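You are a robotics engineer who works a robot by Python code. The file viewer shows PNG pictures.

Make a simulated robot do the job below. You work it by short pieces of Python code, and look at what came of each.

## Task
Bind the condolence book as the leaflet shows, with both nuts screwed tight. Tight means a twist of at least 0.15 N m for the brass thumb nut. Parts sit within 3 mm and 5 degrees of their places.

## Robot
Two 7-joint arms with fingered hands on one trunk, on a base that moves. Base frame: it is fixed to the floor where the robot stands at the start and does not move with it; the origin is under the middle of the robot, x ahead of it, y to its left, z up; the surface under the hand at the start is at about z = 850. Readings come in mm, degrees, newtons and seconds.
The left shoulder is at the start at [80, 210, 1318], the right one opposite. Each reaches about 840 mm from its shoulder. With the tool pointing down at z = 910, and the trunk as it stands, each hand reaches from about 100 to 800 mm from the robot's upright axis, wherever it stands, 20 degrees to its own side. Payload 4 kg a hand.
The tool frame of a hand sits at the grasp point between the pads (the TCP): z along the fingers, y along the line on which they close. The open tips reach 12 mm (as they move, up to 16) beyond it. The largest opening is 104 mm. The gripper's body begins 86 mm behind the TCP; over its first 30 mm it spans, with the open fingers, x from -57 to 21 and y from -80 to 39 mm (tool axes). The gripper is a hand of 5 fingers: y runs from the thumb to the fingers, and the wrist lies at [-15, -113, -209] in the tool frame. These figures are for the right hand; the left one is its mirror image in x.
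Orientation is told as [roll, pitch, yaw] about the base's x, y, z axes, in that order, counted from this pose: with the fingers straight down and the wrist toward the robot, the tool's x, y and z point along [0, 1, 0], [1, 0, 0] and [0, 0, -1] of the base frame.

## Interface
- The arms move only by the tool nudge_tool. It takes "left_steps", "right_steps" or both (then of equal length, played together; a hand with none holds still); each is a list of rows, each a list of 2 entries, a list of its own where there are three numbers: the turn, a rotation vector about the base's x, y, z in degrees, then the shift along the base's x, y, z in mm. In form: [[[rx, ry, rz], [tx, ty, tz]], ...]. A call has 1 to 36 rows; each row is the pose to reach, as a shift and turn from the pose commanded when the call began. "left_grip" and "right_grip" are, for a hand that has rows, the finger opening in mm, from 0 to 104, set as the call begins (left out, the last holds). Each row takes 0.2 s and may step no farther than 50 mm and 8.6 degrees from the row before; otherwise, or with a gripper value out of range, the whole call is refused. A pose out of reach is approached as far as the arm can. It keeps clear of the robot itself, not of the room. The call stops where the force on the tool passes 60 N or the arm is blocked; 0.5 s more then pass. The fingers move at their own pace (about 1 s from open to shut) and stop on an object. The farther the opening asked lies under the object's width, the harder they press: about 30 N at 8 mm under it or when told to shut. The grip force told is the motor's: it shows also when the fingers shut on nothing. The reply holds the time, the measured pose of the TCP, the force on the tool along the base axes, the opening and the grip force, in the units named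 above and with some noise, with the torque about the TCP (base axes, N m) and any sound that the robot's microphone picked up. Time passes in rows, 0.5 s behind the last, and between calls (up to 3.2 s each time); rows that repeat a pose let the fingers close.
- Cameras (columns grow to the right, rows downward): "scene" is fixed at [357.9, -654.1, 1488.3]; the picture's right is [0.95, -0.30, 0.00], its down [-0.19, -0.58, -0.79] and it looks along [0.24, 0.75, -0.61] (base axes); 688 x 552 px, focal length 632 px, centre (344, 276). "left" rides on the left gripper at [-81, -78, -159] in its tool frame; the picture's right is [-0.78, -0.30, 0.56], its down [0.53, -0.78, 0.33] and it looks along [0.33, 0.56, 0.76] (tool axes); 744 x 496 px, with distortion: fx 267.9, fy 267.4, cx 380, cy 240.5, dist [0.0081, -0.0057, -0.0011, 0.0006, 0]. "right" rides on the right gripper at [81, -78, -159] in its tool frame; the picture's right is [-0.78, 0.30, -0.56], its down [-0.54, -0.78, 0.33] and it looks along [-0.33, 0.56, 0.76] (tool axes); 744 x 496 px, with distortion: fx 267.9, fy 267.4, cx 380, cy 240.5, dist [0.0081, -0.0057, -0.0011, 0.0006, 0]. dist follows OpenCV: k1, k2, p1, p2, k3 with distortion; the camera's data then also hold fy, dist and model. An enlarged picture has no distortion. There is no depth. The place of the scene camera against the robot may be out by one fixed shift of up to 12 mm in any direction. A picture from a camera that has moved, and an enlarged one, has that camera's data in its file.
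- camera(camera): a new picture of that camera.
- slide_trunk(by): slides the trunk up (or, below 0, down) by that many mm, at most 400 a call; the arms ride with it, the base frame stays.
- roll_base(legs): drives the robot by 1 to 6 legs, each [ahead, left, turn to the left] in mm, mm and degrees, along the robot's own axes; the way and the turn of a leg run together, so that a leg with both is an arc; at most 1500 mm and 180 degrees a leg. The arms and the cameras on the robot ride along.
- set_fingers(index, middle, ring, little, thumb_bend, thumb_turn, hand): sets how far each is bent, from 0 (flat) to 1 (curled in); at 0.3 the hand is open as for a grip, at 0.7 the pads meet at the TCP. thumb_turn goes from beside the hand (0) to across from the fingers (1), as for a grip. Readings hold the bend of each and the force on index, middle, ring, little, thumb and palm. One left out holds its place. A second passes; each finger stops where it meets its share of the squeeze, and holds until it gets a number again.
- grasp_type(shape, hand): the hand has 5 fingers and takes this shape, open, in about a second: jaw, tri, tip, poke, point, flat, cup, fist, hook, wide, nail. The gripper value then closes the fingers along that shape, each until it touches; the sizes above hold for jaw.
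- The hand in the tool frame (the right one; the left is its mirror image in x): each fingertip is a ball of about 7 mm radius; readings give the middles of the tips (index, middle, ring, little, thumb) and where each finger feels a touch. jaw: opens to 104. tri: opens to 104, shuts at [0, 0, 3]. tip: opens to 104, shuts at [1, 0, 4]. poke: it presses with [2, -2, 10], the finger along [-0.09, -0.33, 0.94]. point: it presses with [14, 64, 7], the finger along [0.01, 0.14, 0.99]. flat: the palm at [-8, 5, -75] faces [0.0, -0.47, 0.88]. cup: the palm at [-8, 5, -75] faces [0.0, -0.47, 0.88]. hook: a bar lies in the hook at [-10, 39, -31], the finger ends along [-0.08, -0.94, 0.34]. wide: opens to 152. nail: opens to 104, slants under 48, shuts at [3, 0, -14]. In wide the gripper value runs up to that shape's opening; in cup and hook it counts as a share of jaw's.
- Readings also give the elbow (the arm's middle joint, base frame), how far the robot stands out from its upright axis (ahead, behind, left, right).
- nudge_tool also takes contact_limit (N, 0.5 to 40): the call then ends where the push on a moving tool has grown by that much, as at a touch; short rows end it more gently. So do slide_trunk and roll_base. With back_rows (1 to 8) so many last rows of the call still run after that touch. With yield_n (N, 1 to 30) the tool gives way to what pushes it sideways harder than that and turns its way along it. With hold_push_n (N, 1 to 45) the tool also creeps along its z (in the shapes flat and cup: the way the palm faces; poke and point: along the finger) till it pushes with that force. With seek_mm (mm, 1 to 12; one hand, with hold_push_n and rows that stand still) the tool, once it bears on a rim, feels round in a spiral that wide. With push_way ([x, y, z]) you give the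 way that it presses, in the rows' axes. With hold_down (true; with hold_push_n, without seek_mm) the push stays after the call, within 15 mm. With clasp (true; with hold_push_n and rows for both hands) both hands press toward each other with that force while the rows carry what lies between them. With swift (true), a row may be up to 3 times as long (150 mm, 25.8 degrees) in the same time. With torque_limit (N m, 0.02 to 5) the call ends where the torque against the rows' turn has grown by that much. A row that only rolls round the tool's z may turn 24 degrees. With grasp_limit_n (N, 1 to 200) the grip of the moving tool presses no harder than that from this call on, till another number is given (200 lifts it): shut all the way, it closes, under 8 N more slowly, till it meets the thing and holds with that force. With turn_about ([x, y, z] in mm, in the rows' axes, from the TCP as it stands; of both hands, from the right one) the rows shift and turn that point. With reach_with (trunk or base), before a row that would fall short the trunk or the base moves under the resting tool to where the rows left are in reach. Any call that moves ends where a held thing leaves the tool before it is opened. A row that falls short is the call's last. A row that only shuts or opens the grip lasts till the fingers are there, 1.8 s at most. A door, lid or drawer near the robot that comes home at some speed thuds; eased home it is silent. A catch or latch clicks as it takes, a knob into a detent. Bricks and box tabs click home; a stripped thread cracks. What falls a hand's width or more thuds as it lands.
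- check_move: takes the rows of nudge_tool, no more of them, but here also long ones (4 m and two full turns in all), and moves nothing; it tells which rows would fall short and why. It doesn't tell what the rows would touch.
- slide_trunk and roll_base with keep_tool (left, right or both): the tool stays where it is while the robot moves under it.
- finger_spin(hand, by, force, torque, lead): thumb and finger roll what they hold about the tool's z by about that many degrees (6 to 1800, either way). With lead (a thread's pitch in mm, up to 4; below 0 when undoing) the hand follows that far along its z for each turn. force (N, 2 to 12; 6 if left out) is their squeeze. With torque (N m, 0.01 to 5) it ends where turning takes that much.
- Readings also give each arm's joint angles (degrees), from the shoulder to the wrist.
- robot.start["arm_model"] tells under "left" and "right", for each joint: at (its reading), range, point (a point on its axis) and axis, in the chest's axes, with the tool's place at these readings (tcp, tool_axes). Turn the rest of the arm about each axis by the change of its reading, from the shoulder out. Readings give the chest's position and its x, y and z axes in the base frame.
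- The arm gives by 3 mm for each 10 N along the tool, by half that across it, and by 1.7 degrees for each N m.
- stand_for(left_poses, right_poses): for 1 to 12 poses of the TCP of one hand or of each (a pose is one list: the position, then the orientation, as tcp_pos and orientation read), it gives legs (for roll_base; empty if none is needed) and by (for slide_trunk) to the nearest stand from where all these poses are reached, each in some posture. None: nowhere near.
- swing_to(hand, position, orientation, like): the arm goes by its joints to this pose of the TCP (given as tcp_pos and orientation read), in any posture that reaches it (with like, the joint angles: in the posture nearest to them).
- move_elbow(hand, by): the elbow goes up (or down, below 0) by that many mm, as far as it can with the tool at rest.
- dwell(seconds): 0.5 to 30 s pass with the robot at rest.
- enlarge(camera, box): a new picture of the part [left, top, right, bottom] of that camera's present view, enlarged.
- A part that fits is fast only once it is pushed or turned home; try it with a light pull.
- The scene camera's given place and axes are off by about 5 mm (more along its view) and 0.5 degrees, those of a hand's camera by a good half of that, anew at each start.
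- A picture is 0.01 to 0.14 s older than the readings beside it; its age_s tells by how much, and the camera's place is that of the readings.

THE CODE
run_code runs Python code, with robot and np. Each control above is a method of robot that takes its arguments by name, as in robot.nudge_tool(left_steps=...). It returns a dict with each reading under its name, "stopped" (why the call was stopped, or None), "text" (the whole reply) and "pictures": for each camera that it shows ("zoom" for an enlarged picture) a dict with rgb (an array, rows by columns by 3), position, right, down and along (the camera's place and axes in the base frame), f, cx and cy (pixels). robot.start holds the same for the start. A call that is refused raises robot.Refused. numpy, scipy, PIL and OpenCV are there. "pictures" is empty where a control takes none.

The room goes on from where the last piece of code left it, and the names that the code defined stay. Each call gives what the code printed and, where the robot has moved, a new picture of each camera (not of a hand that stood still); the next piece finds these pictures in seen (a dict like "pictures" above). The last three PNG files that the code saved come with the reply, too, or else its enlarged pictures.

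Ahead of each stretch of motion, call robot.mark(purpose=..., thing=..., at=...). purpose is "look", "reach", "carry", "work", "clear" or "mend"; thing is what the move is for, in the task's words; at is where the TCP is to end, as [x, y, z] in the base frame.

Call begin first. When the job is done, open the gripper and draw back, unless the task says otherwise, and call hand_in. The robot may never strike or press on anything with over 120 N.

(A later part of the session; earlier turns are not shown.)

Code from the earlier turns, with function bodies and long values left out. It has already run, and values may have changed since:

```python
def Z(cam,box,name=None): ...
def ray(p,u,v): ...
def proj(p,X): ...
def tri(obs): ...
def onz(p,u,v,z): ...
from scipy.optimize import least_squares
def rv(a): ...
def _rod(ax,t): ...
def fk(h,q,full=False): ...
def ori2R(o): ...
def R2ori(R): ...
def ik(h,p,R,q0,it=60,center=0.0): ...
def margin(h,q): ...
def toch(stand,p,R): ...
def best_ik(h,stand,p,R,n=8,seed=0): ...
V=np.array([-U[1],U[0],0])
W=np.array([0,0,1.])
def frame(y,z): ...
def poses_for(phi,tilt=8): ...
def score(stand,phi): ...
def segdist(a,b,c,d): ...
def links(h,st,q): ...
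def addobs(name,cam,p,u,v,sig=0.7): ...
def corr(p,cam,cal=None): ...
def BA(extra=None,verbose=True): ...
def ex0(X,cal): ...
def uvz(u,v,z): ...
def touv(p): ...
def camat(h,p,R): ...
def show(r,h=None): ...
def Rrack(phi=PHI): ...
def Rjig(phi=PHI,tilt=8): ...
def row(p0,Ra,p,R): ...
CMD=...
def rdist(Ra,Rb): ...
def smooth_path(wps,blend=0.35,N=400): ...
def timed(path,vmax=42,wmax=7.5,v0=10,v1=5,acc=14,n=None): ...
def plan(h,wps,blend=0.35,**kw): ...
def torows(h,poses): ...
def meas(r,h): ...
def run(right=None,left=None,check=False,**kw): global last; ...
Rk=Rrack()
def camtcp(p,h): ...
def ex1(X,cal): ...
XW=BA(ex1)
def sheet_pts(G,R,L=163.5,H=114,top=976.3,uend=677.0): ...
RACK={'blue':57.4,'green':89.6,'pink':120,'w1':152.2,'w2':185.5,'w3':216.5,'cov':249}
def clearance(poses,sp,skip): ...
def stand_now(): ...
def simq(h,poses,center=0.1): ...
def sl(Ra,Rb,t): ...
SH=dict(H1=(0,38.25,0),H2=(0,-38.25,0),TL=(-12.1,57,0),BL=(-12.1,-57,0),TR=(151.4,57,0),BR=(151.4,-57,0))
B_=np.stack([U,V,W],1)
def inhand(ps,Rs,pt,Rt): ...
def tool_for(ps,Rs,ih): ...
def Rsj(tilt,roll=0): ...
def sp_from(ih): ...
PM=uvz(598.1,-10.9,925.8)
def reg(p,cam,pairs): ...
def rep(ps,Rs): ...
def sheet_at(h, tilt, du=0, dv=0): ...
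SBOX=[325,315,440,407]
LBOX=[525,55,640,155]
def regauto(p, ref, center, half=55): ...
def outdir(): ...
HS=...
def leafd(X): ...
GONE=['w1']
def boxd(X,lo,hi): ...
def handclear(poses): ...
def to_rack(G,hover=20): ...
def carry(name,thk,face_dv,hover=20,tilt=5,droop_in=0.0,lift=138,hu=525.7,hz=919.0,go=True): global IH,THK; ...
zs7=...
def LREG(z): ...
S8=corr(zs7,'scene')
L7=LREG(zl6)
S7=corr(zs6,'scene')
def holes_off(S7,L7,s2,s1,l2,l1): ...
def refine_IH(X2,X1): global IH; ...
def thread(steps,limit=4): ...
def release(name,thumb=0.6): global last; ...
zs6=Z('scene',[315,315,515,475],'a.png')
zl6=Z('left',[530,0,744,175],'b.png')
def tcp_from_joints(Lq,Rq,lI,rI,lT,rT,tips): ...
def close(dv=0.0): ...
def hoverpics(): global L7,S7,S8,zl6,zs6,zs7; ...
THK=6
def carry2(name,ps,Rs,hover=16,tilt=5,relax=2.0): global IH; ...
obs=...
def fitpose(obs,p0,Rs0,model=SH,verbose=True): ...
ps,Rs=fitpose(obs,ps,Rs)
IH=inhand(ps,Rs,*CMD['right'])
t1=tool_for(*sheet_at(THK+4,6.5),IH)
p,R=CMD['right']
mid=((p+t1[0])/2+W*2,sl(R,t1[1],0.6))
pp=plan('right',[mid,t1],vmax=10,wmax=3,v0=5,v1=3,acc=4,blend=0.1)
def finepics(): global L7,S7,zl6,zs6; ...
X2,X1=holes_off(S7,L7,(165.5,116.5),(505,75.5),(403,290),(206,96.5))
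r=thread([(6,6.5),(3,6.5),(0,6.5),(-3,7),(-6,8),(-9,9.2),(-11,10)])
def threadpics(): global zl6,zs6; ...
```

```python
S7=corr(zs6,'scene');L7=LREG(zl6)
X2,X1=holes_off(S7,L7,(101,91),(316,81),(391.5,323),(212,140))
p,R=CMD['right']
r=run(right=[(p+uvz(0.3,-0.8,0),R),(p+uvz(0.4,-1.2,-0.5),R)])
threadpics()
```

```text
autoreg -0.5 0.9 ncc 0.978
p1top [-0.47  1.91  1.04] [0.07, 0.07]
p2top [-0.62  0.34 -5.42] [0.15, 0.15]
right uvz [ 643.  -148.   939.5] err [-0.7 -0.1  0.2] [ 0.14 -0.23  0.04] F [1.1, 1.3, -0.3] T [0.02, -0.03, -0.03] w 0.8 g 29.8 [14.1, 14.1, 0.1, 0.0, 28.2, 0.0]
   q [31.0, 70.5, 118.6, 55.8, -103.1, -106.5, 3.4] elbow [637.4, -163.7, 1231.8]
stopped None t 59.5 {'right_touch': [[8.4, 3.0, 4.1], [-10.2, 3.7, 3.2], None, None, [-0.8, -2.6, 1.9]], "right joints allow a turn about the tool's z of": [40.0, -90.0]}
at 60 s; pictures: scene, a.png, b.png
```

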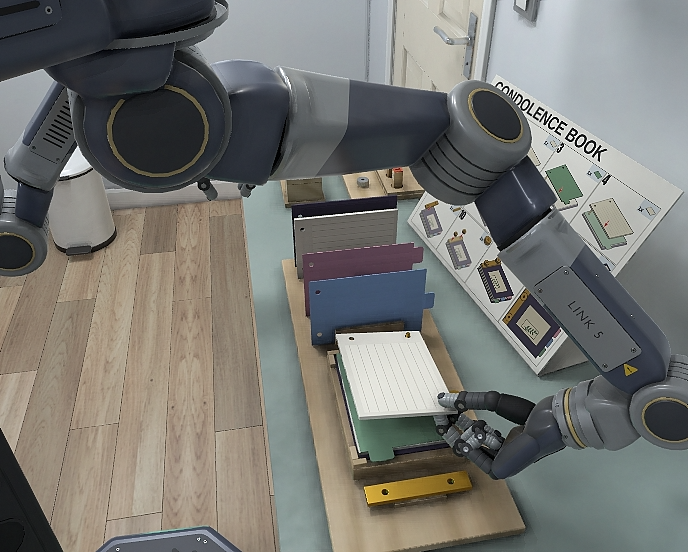

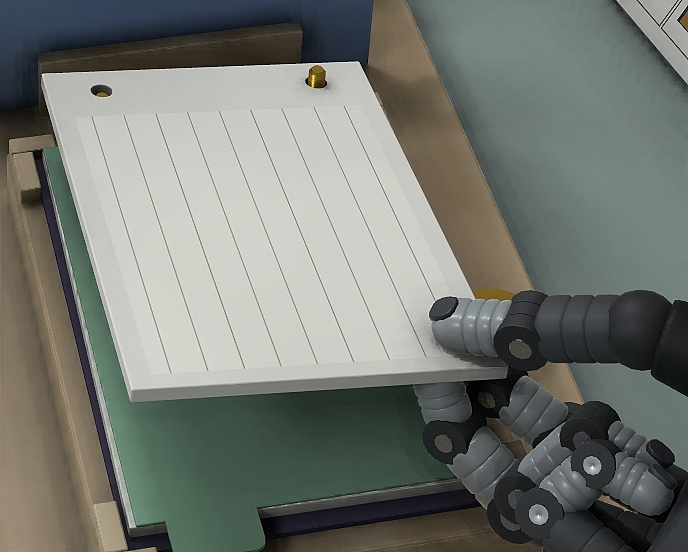

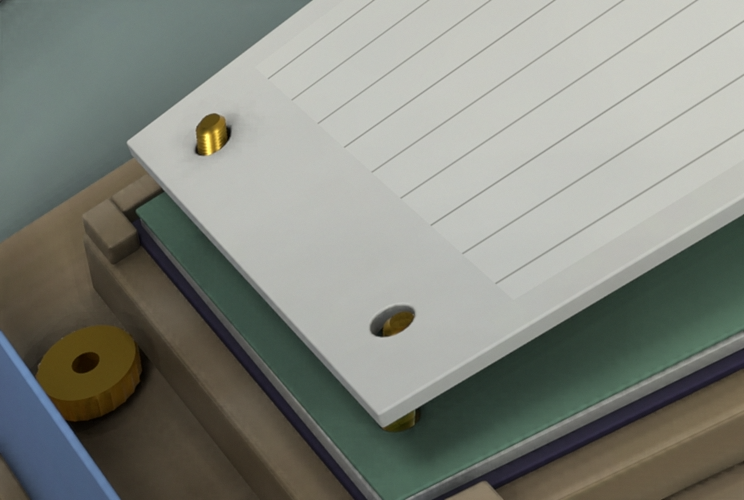

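```python
p,R=CMD['right'];c0=XW['p2top']
pp=[]
for yaw,roll in ((0.8,-0.5),(1.3,-2),(1.3,-4)):
    Rz=rv(W*np.radians(yaw));Rr_=rv(V*np.radians(roll));p1=c0+Rz@(p-c0)+V*0.4
    pp.append((p1,Rr_@Rz@R))
r=run(right=pp,contact_limit=5)
threadpics()
```

```text
right uvz [ 645.7 -147.2  938.4] err [-1.1  0.1 -0.9] [-0.12  0.05 -0.14] F [0.5, 0.3, -1.0] T [-0.02, -0.03, -0.02] w 0.8 g 29.8 [14.9, 13.1, 0.0, 0.0, 27.3, 0.1]
   q [29.4, 72.5, 119.4, 59.1, -103.2, -103.4, 0.4] elbow [641.4, -156.5, 1236.4]
stopped None t 60.6 {'right_touch': [[7.7, 2.9, 4.2], [-10.1, 3.7, 3.3], None, None, [0.2, -1.9, 1.4]], "right joints allow a turn about the tool's z of": [40.0, -90.0]}
at 61 s; pictures: scene, right, a.png, b.png
```

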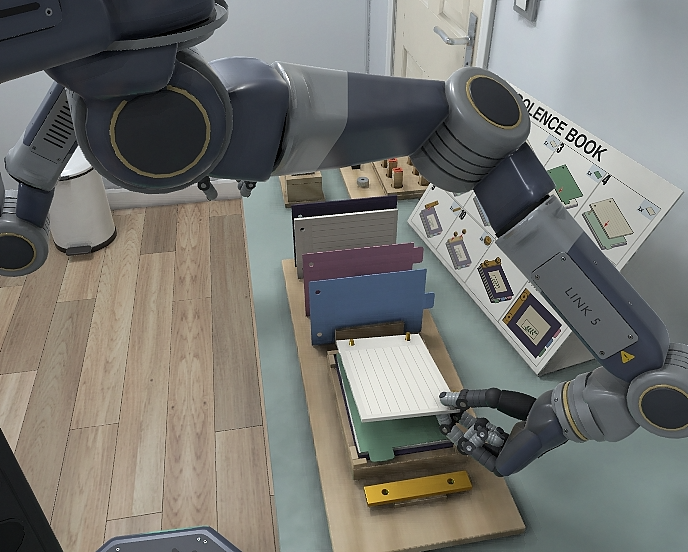

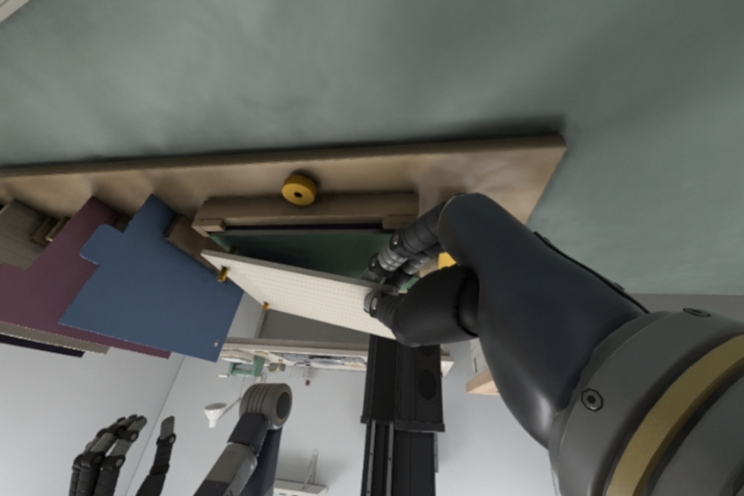

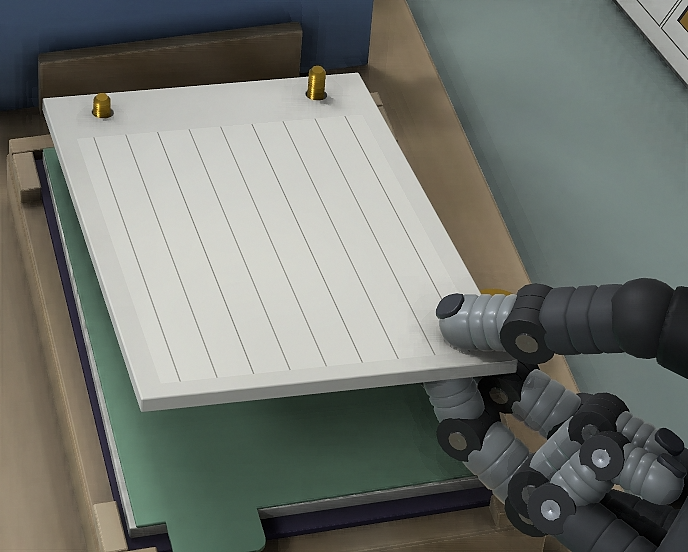

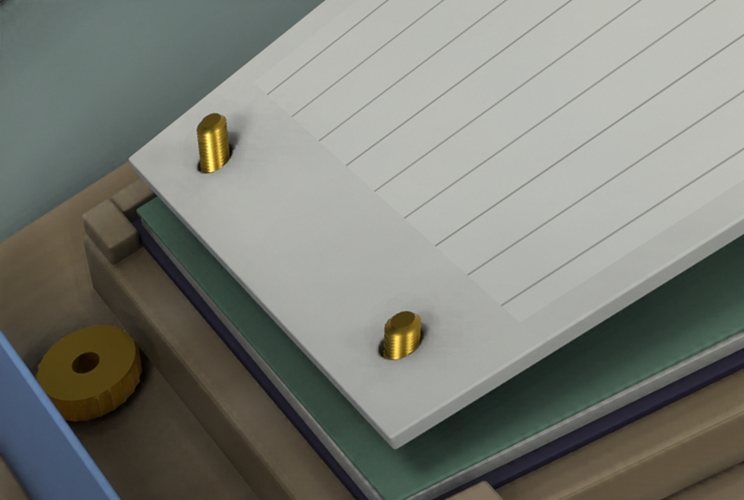

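```python
r=release('second block of pages',0.6)
def stackpics():
    global zs6,zl6,zs7
    zs6=Z('scene',[315,315,515,475],'a.png');zl6=Z('left',LBOX,'b.png');zs7=Z('scene',SBOX,'c.png')
stackpics()
L7=LREG(zl6);print(proj(L7,[XW['p1top'],XW['p2top']]),proj(corr(zs7,'scene'),[XW['p1top'],XW['p2top']]))
```

```text
[[8.2, 6.7, 4.9], [-9.3, 7.9, 3.6], [-25.3, -4.0, -65.5], [-35.5, -6.1, -70.7], [-1.4, -19.4, 3.2]] [0.0, 0.2, 0.1, 0.0, 0.0, 0.0] [0.3, 0.9, 0.1] None
right uvz [ 671.9 -171.   947.7] err [-0.3 -1.   0.4] [-0.17  0.18 -0.15] F [-1.0, 1.2, 0.1] T [0.03, 0.04, -0.01] w 13.6 g 0.0 [0.1, 0.0, 0.0, 0.0, 0.0, 0.0]
   q [35.5, 72.4, 116.3, 50.3, -103.9, -106.8, 3.3] elbow [646.2, -186.8, 1236.9]
stopped None t 63.2 {"right joints allow a turn about the tool's z of": [30.0, -90.0]}
autoreg -0.9 0.9 ncc 0.99
[[400.19 319.7 ]
 [210.3  120.26]] [[162.17 150.74]
 [499.83 108.45]]
at 63 s; pictures: scene, right, a.png, b.png, c.png
```

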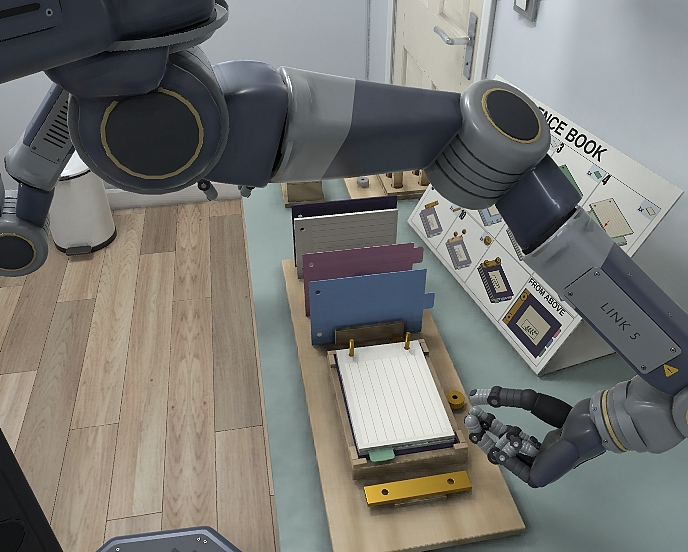

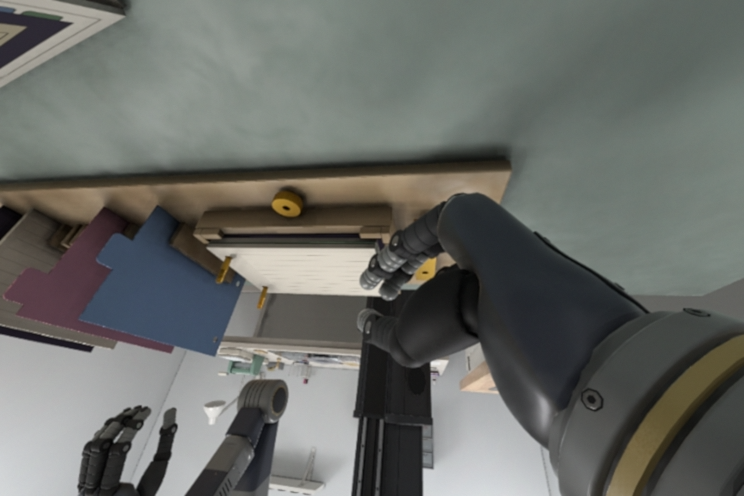

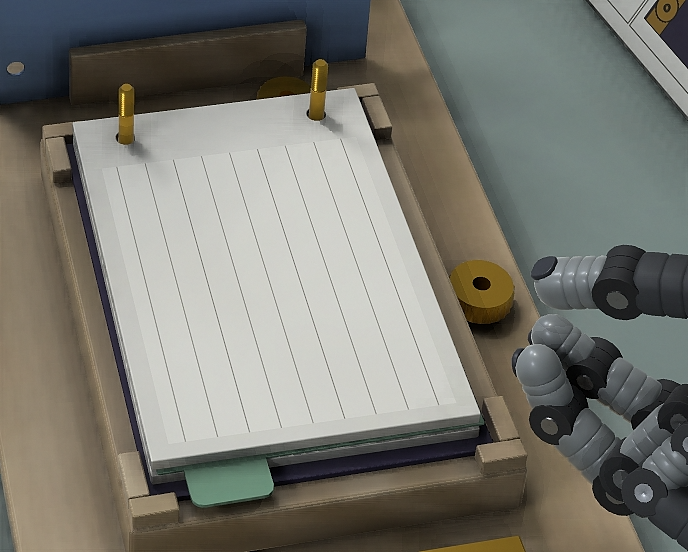

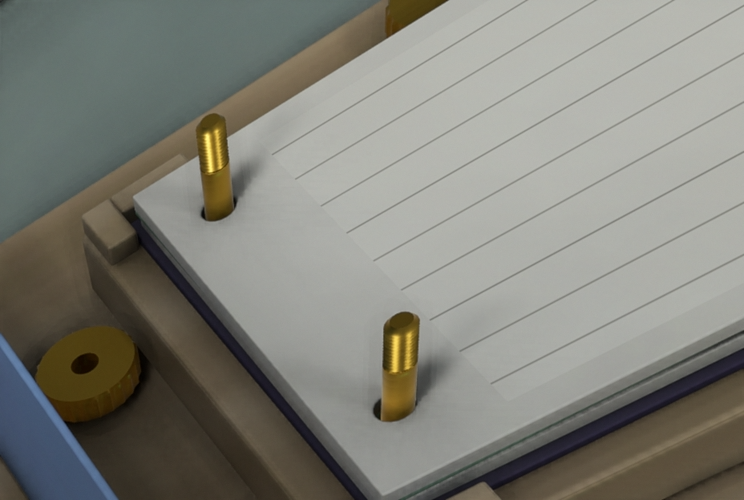

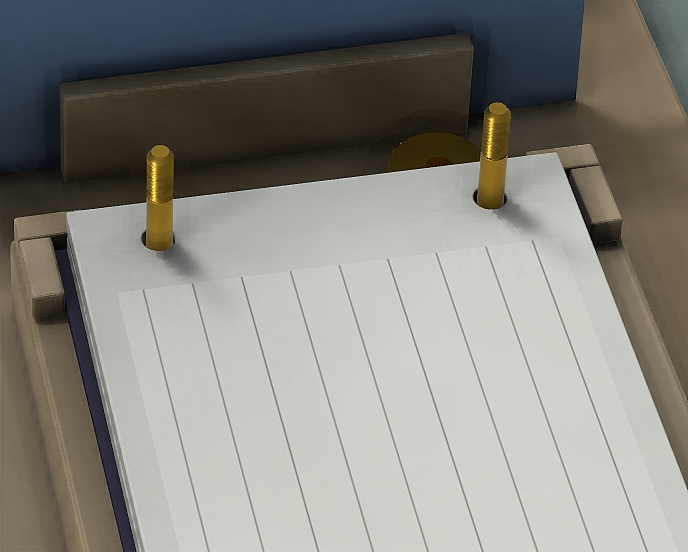

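```python
def update_posts(s1,s2,l1,l2,S,L):
    global PM
    for k,a,b in (('p1top',s1,l1),('p2top',s2,l2)):
        X,e=tri([(S,*a),(L,*b)]);print(k,touv(X),touv(X-XW[k]),e);XW[k]=X
    PM=(XW['p1top']+XW['p2top'])/2
update_posts((160,151.5),(497.5,108.5),(402,320),(212,120),corr(zs7,'scene'),L7)
STACK=900.2
def handclear(poses,closed=False):
    C=np.array([h[0] for h in HS],float);rad=np.array([h[1] for h in HS]);out=[]
    if closed: C[:6,1]-=np.sign(C[:6,1])*4;C[6:8,1]-=2.5
    for p,R in poses:
        Xw=p+C@R.T;X=touv(Xw)
        rk=min([(boxd(X,(512,v-2,860),(684,v+2,982 if k=='cov' else 976.5))-rad).min() for k,v in RACK.items() if k not in GONE]+[999])
        jg=min((boxd(X,(535,-172,860),(665,10,892))-rad).min(),(boxd(X,(541,-164,860),(656,2,STACK))-rad).min(),(boxd(X,(541,-177,860),(652 if 'pink' in GONE else 616,2,STACK))-rad).min(),(boxd(X,(556,-15,860),(640,-7,927))-rad).min(),(X[:,2]-rad-862).min())
        out.append((round(rk),round(jg),round((leafd(Xw)-rad).min())))
    return out
zl4=Z('left',[420,30,580,230],'a.png')
Lq=LREG(zl4);print(proj(Lq,[XW['blueTR'],XW['blueTL'],XW['pinkTR']]))
def to_grasp(G):
    p,R=CMD['right'];o=outdir();v=touv(G)[1]
    wps=[(p+o*3+W*40,sl(R,Rk,0.06)),(uvz(675,(touv(p)[1]+v)/2-10,1030),sl(R,Rk,0.58)),(G+uvz(22,-5,54),sl(R,Rk,0.98)),(G+uvz(14,0,26),Rk),(G,Rk)]
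    return plan('right',wps,blend=0.55,v0=12,v1=3,acc=6,wmax=7.8)
G4=uvz(664.5,56.5,966.5)
pp=to_grasp(G4)
for a,b in zip(pp,handclear(pp)): print(touv(a[0]).round(1),round(rdist(a[1],Rk),1),b)
c=run(right=pp,check=True)
```

```text
p1top [559.34 -11.06 925.86] [-0.44 -0.13  0.09] [0.07, 0.07]
p2top [635.78 -10.84 926.17] [-0.56 -0.13  0.29] [0.03, 0.03]
autoreg -1.4 0.5 ncc 0.97
[[295.82  90.01]
 [456.7  321.81]
 [179.39 174.99]]
[ 672.9 -170.7  961. ] 128.5 (211, 37, 145)
[ 673.8 -170.4  977.2] 124.7 (210, 51, 146)
[ 674.4 -166.4  988.8] 119.9 (205, 60, 144)
[ 674.5 -157.6  993.1] 114.0 (196, 62, 137)
[ 674.5 -146.8  997.5] 107.0 (184, 66, 132)
[ 674.6 -135.1 1002.2] 99.4 (171, 72, 129)
[ 674.7 -123.4 1007. ] 91.8 (159, 77, 131)
[ 674.7 -111.6 1011.8] 84.2 (145, 83, 127)
[ 674.8  -99.9 1016.6] 76.6 (132, 89, 123)
[ 674.9  -88.1 1021.3] 69.0 (120, 95, 122)
[ 674.9  -76.4 1026.1] 61.3 (109, 98, 115)
[ 675.4  -63.1 1029.2] 53.7 (97, 96, 107)
[ 677.   -46.5 1028.4] 46.1 (82, 91, 99)
[ 678.6  -29.3 1027. ] 38.5 (69, 88, 95)
[ 680.3  -12.1 1025.6] 30.9 (53, 88, 93)
[ 682.     5.  1024.2] 23.3 (41, 91, 91)
[ 683.6   21.7 1022.9] 15.9 (34, 97, 88)
[ 685.    36.1 1021.7] 9.5 (28, 99, 82)
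[ 684.9   47.9 1016.7] 4.1 (23, 98, 77)
[678.9  54.8 997.8] 0.9 (7, 84, 73)
[672.5  56.3 981.9] 0.1 (2, 71, 70)
[667.3  56.5 971.7] 0.0 (2, 63, 70)
[664.5  56.5 966.5] 0.0 (2, 59, 70)
23 rows every row is in reach
right fingertips at the last pose, as now bent (base frame): [[658.0, -25.0, 968.0], [672.0, -26.0, 958.0], [726.0, -45.0, 1001.0], [738.0, -49.0, 998.0], [663.0, -53.0, 964.0]]
at 63 s; pictures: scene, a.png
```

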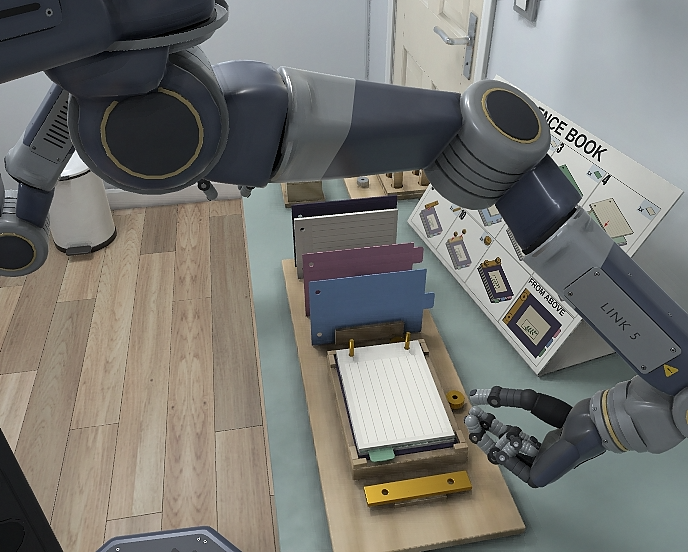

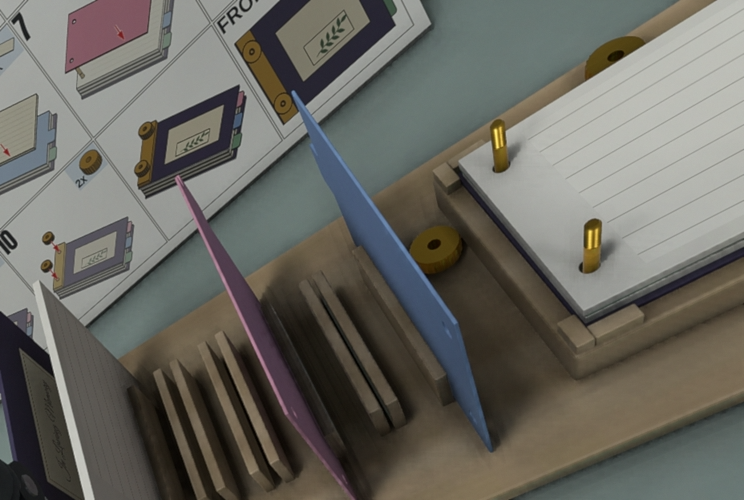

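```python
robot.mark(purpose='reach',thing='blue divider',at=G4.tolist())
r=run(right=pp,right_grip=24)
print(r['right_fingertips'])
zl4=Z('left',[430,45,520,145],'a.png');zr4=Z('right',[300,210,460,390],'b.png')
```

```text
right uvz [663.7  56.  967. ] err [-0.8 -0.5  0.5] [-0.09  0.11 -0.1 ] F [-0.6, -0.9, -0.5] T [0.01, 0.02, 0.01] w 25.9 g 0.1 [0.1, 0.1, 0.0, 0.0, 0.0, 0.1]
   q [5.3, 87.5, 134.4, 65.6, -87.5, -97.6, -105.1] elbow [609.2, -39.0, 1316.5]
stopped None t 68.1 {"right joints allow a turn about the tool's z of": [190.0, -40.0]}
[[8.1, 18.2, 4.2], [-7.8, 18.8, 3.5], [-25.5, -6.9, -54.2], [-36.9, -7.7, -62.0], [-1.0, -19.7, 1.6]]
at 68 s; pictures: scene, right, a.png, b.png
```

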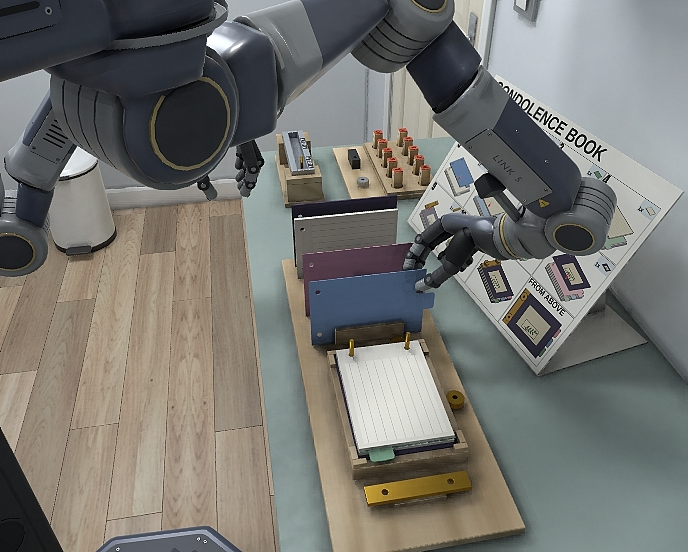

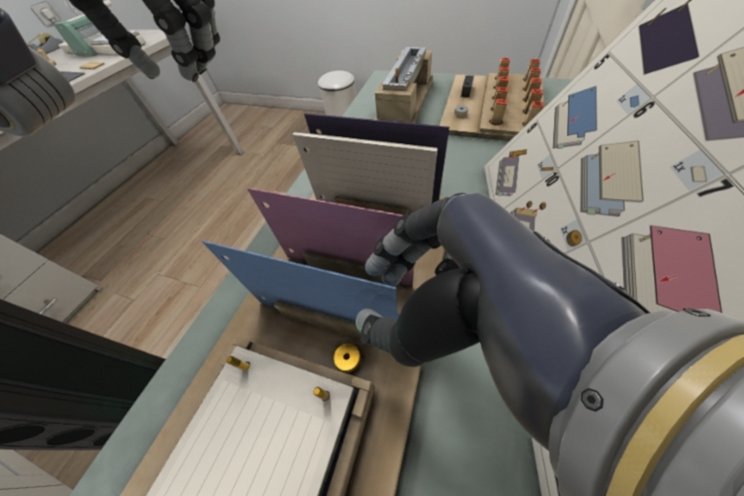

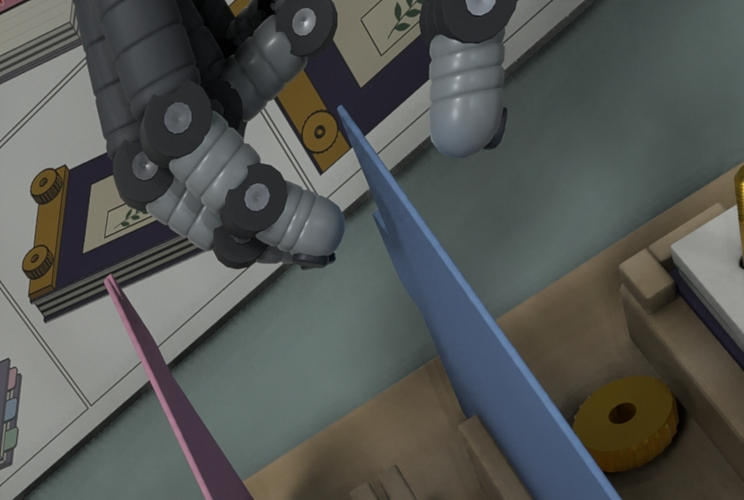

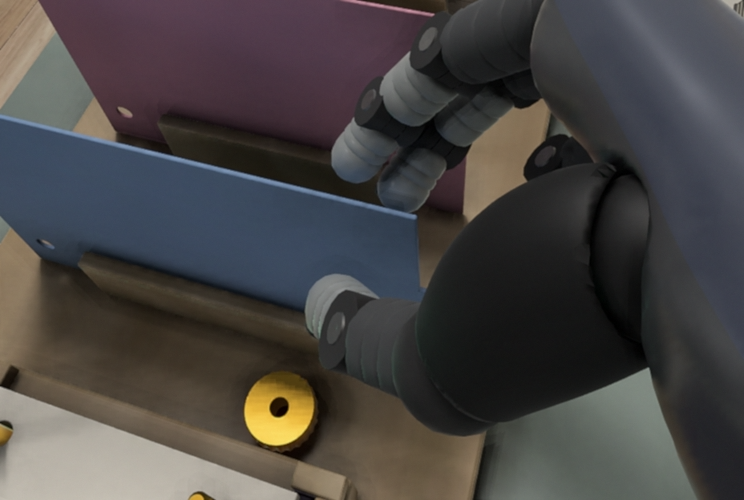

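```python
def close(dv=0.0,n=3):
    Gc=CMD['right'][0]+V*dv
    r=run(right=[(Gc,Rk)]*n,right_grip=0);print(r['right_fingertips'])
    f=r['right_finger forces'];return min(f[0],f[1])>9 and f[4]>22 and np.linalg.norm(r['right_contact_force'])<2.5
ok=close(0.3)
if ok:
    pp=carry('blue',2,-1.9,hover=20,droop_in=-0.5,lift=122)
    c=run(right=pp,check=True)
    if 'every row' in c['text']:
        robot.mark(purpose='carry',thing='blue divider',at=(pp[-1][0]-W*22).tolist())
        r=run(right=pp);GONE.append('blue');hoverpics();print(r['right_fingertips'])
```

```text
right uvz [664.2  56.7 967. ] err [-0.3 -0.1  0.5] [ 0.1  -0.01 -0.1 ] F [-0.4, 1.1, -0.5] T [0.04, -0.04, -0.01] w 0.0 g 30.5 [12.4, 15.4, 0.1, 0.1, 27.2, 0.0]
   q [5.4, 87.4, 134.4, 65.5, -87.5, -97.5, -105.1] elbow [609.2, -39.0, 1316.5]
stopped None t 70.0 {'left_mean force': [0.08, -0.14, -0.43], 'right_mean force': [0.26, 0.2, -0.08], 'right_touch': [[8.0, 0.4, 2.5], [-9.4, -0.1, 3.9], None, None, [-0.6, -2.4, 2.0]], "right joints allow a turn about the tool's z of": [190.0, -40.0]}
[[7.5, 3.7, 2.7], [-9.4, 3.9, 4.9], [-25.0, -7.1, -60.1], [-35.4, -8.0, -66.4], [-0.1, -6.5, 2.0]]
sheet clr [(59, 874, 513), (59, 895, 513), (59, 925, 513), (59, 963, 513), (70, 991, 508), (83, 993, 501), (95, 996, 496), (107, 1000, 492), (117, 1005, 489), (127, 1011, 488), (136, 1018, 488), (141, 1022, 489), (139, 1020, 491), (135, 1016, 494), (131, 1014, 498), (126, 1011, 503), (121, 1010, 509), (114, 1008, 517), (108, 1005, 524), (106, 994, 532), (111, 971, 537), (116, 953, 541), (116, 944, 541)]
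hand clr [ 75  22 119]
23 rows every row is in reach
right fingertips at the last pose, as now bent (base frame): [[623.0, -227.0, 953.0], [610.0, -238.0, 955.0], [641.0, -294.0, 970.0], [637.0, -306.0, 972.0], [618.0, -232.0, 964.0]]
right uvz [ 645.5 -149.2  957.8] err [ 0.4  0.1 -0.4] [0.04 0.28 0.29] F [-1.1, 0.6, 0.2] T [0.0, -0.01, 0.0] w 0.0 g 30.4 [12.0, 15.2, 0.0, 0.0, 26.9, 0.1]
   q [30.5, 74.8, 120.3, 61.0, -103.6, -104.9, -9.2] elbow [644.8, -160.3, 1251.1]
stopped None t 75.0 {'right_touch': [[7.8, 0.7, 2.6], [-8.4, -0.7, 2.9], None, None, [0.6, -2.2, 1.6]], "right joints allow a turn about the tool's z of": [50.0, -80.0]}
autoreg -0.3 0.7 ncc 0.891
[[8.2, 4.6, 2.7], [-7.7, 2.9, 3.0], [-24.9, -4.5, -65.5], [-37.2, -5.0, -71.4], [-0.1, -6.5, 2.0]]
at 75 s; pictures: scene, right, a.png, b.png, c.png
```

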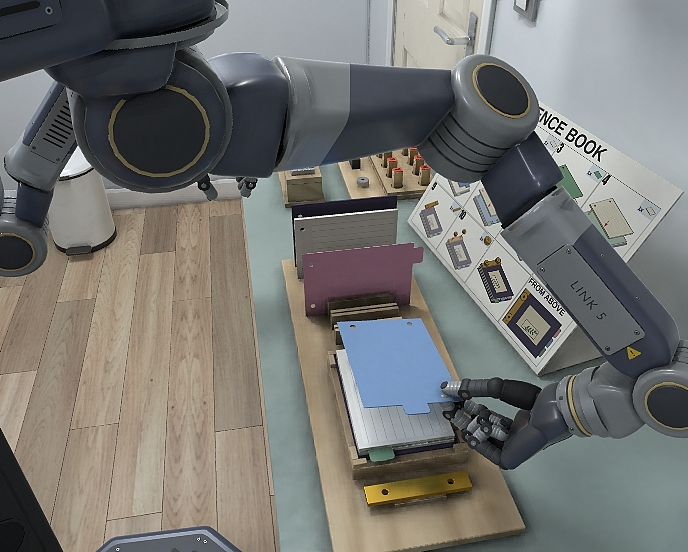

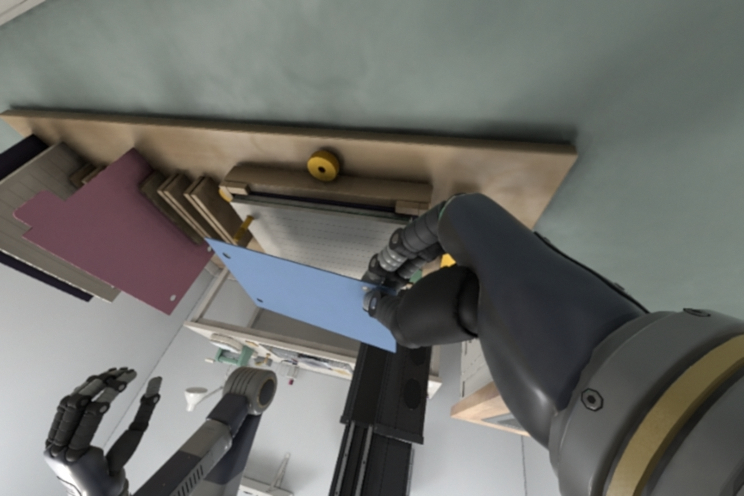

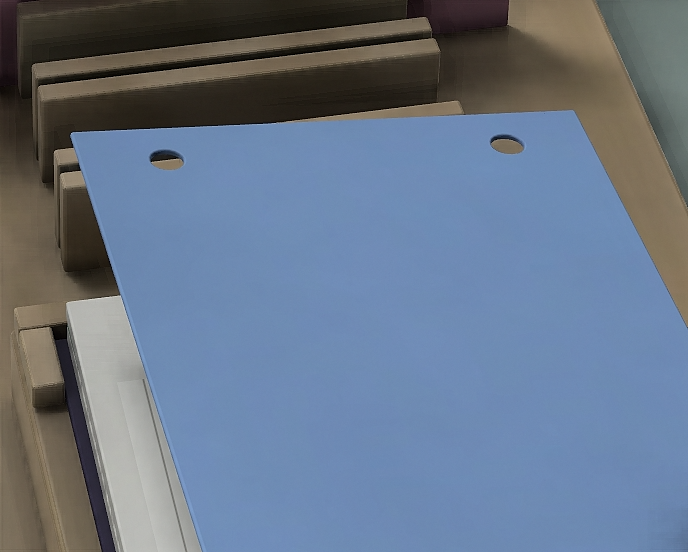

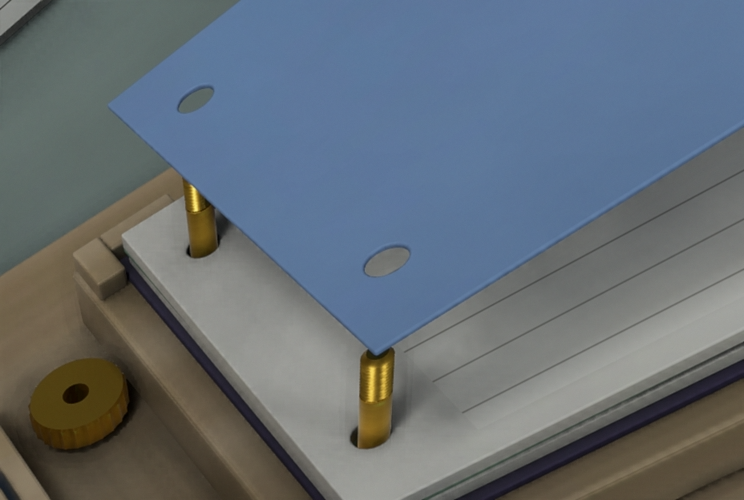

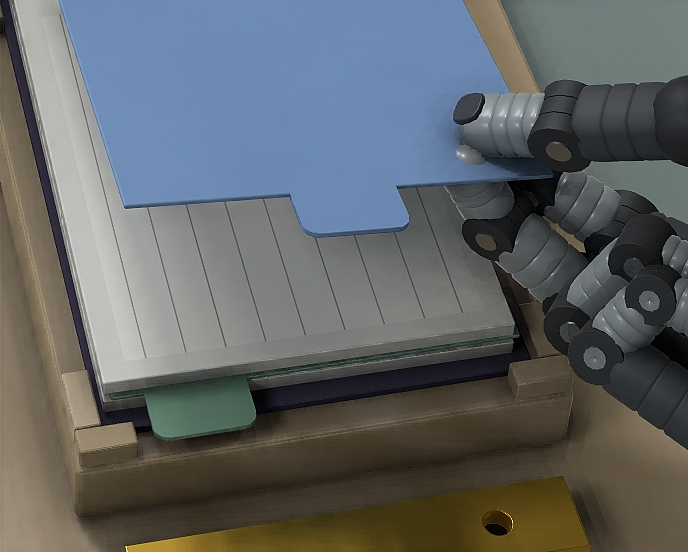

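```python
LREF=dict(L7);LREF['cx0'],LREF['cy0']=zl6['cx'],zl6['cy']
def fit_hover(s,l,br,h=22,model=SH):
    global IH,ps,Rs
    obs=[(None,S7,k,*v) for k,v in s.items()]+[(None,L7,k,*v) for k,v in l.items()]+[(None,S8,'BR',*br)]
    ps,Rs=fitpose(obs,*sheet_at(h,5),model=model);rep(ps,Rs);IH=inhand(ps,Rs,*CMD['right'])
def go_fine(tilt=6,gap=4):
    t1=tool_for(*sheet_at(THK+gap,tilt),IH);print(touv(t1[0]),'tool y',t1[1][:,1]@B_,handclear([t1],True))
    pp=plan('right',[t1],vmax=10,wmax=3,v0=5,v1=3,acc=4,blend=0.1)
    m=min(touv(p_+R_@IH[0]+R_@IH[1]@(np.array(SH[k])-[0,0,THK])-XW[pk])[2] for p_,R_ in pp for k,pk in (('H1','p2top'),('H2','p1top')));print('least gap',m)
    assert m>gap-1.5
    r=run(right=pp);finepics()
fit_hover(dict(H2=(167,159.5),H1=(507,144),BL=(71.5,132),TL=(574,110.5)),dict(H2=(387,260.5),H1=(196,99),BL=(377,351),TL=(108,104)),(125,205))
go_fine(7)
```

```text
resid ['-H2[0.0, 0.3]', '-H1[0.3, 0.4]', '-BL[-0.1, -0.3]', '-TL[-1.4, -0.6]', '-H2[0.6, -0.7]', '-H1[1.0, -0.9]', '-BL[-1.9, 0.9]', '-TL[0.6, 0.4]', '-BR[1.1, 0.2]']
holes mid [598.27 -12.68 947.33] rel posts [ 0.71 -1.73 21.32] rot vs flat (u,v,z) [-6.51  5.68  0.49]
H1 bottom rel post tip [ 0.36 -1.96 15.39]
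H2 bottom rel post tip [ 0.67 -1.96 23.29]
[ 642.64 -147.45  948.61] tool y [ 0.1  -0.1  -0.99] [(249, 17, 145)]
least gap 3.8514927853973404
right uvz [ 642.  -147.1  949.2] err [-0.6  0.3  0.6] [-0.02  0.35  0.07] F [1.4, 1.0, -0.9] T [-0.03, -0.01, -0.02] w 0.0 g 30.2 [11.8, 15.0, 0.0, 0.0, 26.7, 0.1]
   q [28.2, 75.7, 120.5, 66.4, -100.5, -100.3, -13.7] elbow [646.2, -150.0, 1252.3]
stopped None t 76.0 {'right_touch': [[7.7, 0.1, 3.2], [-7.7, -1.3, 3.3], None, None, [0.3, -1.1, 2.8]], "right joints allow a turn about the tool's z of": [60.0, -80.0]}
autoreg -0.1 -0.6 ncc 0.994
at 76 s; pictures: scene, right, a.png, b.png
```

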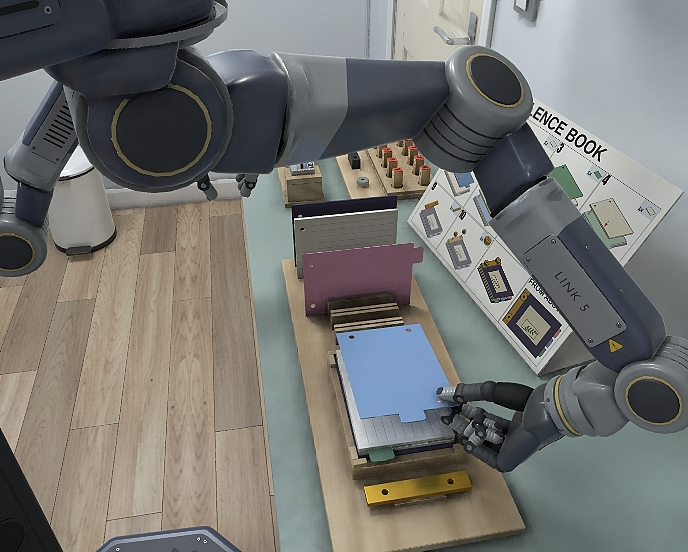

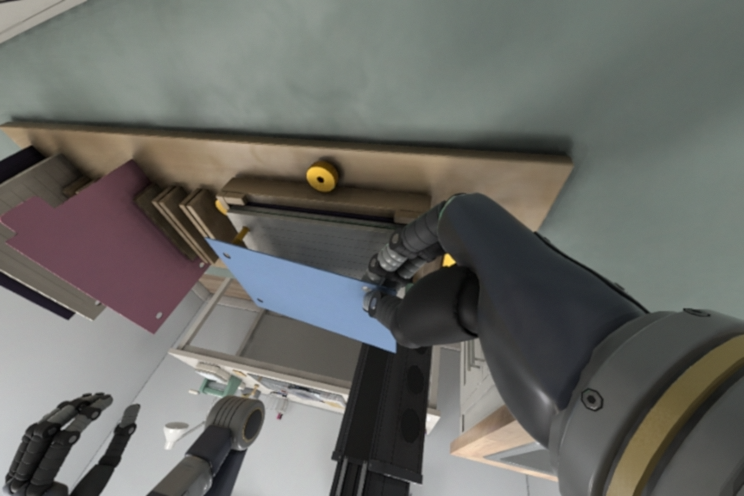

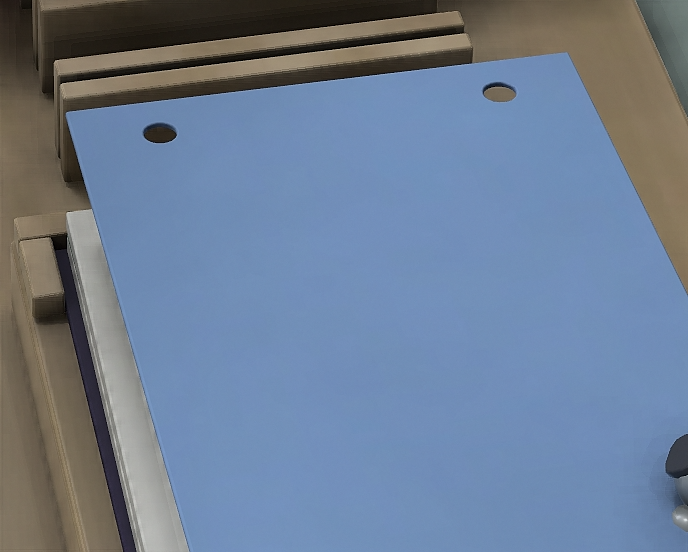

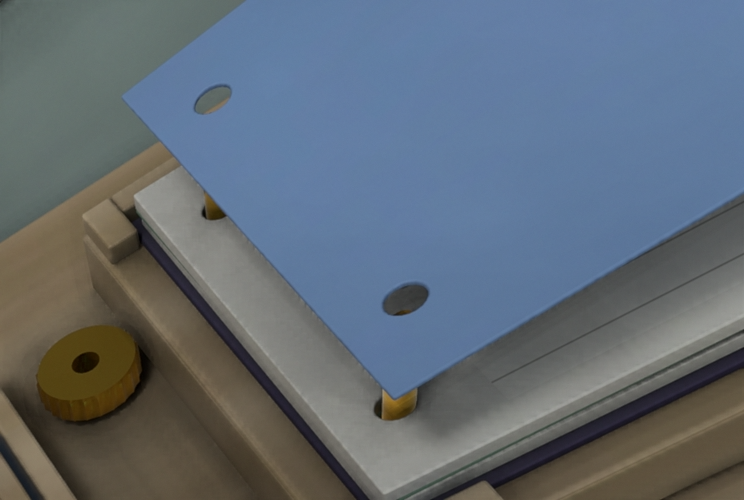

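```python
X2,X1=holes_off(S7,L7,(160,133),(499.5,92),(405.5,299),(213,99))
refine_IH(X2,X1)
r=thread([(3,7),(0,7),(-3,7),(-7,8.2),(-11,9.5),(-15,11)])
threadpics()
```

```text
p1top [-0.13 -0.33  5.85] [0.06, 0.06]
p2top [-0.03 -0.53  5.45] [0.05, 0.05]
axis fix deg [0.   0.06 0.02]
[[642.6, -146.9, 946.0], [642.6, -146.9, 943.0], [642.6, -146.9, 940.0], [642.6, -146.5, 938.8], [642.6, -146.0, 937.9], [642.6, -145.3, 937.4]] [(248, 5, 135)]
right uvz [ 642.  -143.9  937.4] err [-0.7  1.4 -0. ] [0.35 0.17 0.12] F [-1.3, 0.1, 0.5] T [-0.03, -0.01, -0.01] w 0.0 g 30.1 [11.8, 15.1, 0.0, 0.0, 26.7, 0.1]
   q [26.0, 74.8, 119.9, 67.2, -99.4, -98.0, -11.4] elbow [641.8, -137.0, 1253.2]
stopped None t 77.7 {'right_touch': [[7.7, 0.3, 2.7], [-8.2, -1.0, 3.0], None, None, [-0.5, -2.7, 1.1]], "right joints allow a turn about the tool's z of": [60.0, -90.0]}
at 78 s; pictures: scene, right, a.png, b.png
```

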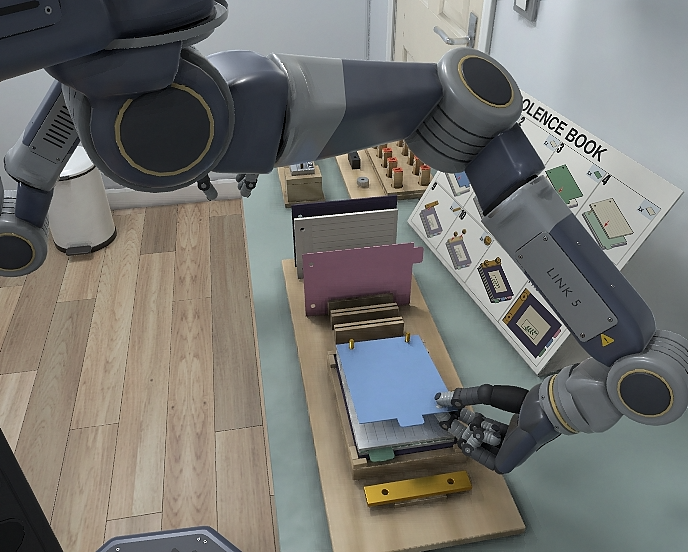

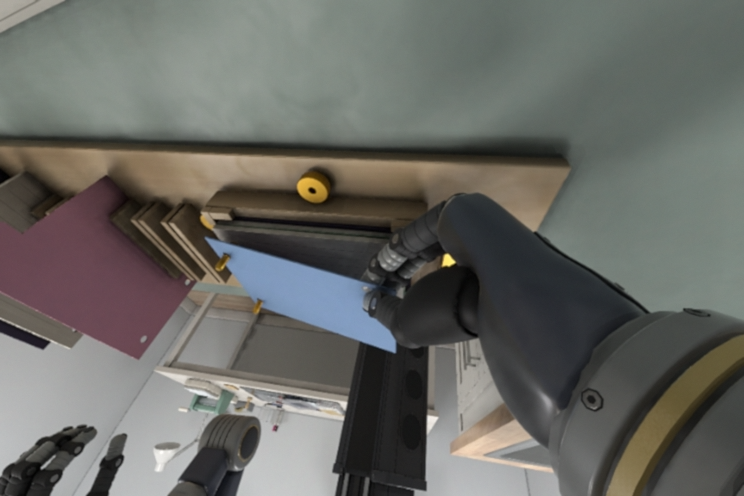

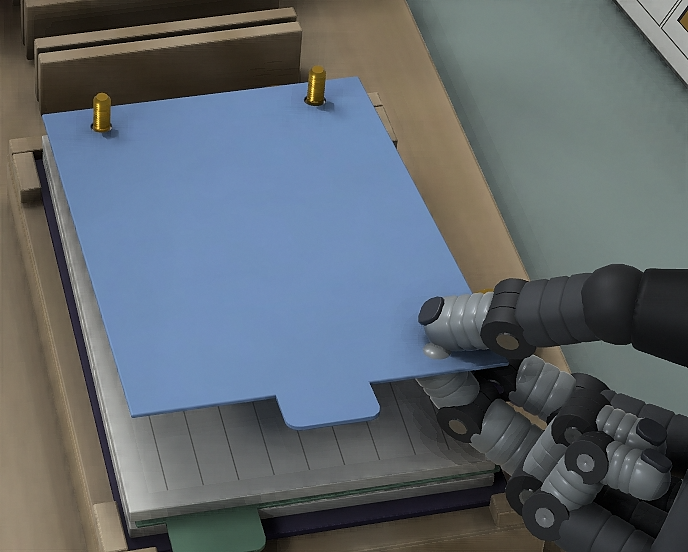

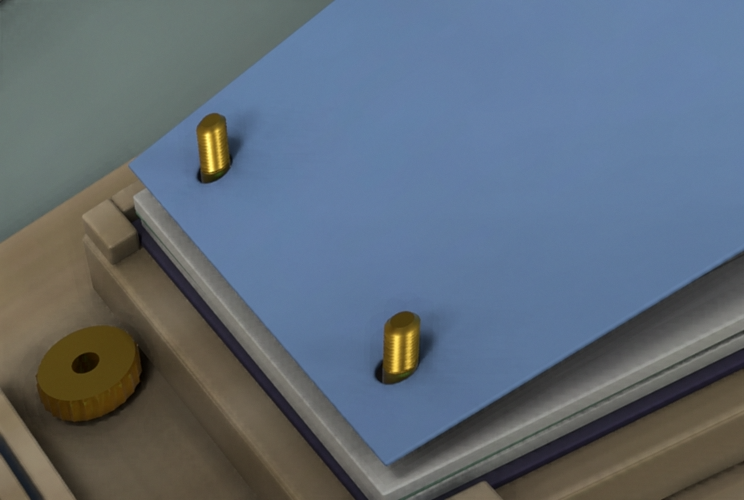

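```python
r=release('blue divider',0.61)
zs6=Z('scene',[315,315,515,475],'a.png');zl4=Z('left',[335,90,475,260],'b.png');zs4=Z('scene',[280,185,440,313],'c.png')
```

```text
[[8.2, 4.6, 2.7], [-8.1, 3.3, 3.9], [-24.9, -4.5, -65.5], [-35.7, -4.9, -71.1], [-0.1, -19.5, 2.4]] [0.0, 0.1, 0.0, 0.1, 0.0, 0.1] [1.5, 0.9, -0.6] None
right uvz [ 668.3 -165.8  945.1] err [-0.6  1.1 -0.3] [0.26 0.13 0.02] F [-0.5, -0.6, 0.8] T [0.0, -0.01, 0.02] w 10.6 g 0.1 [0.1, 0.0, 0.0, 0.1, 0.0, 0.1]
   q [31.7, 75.6, 118.1, 59.8, -101.9, -100.3, -8.8] elbow [646.5, -165.2, 1252.1]
stopped None t 80.1 {"right joints allow a turn about the tool's z of": [50.0, -90.0]}
at 80 s; pictures: scene, right, a.png, b.png, c.png
```

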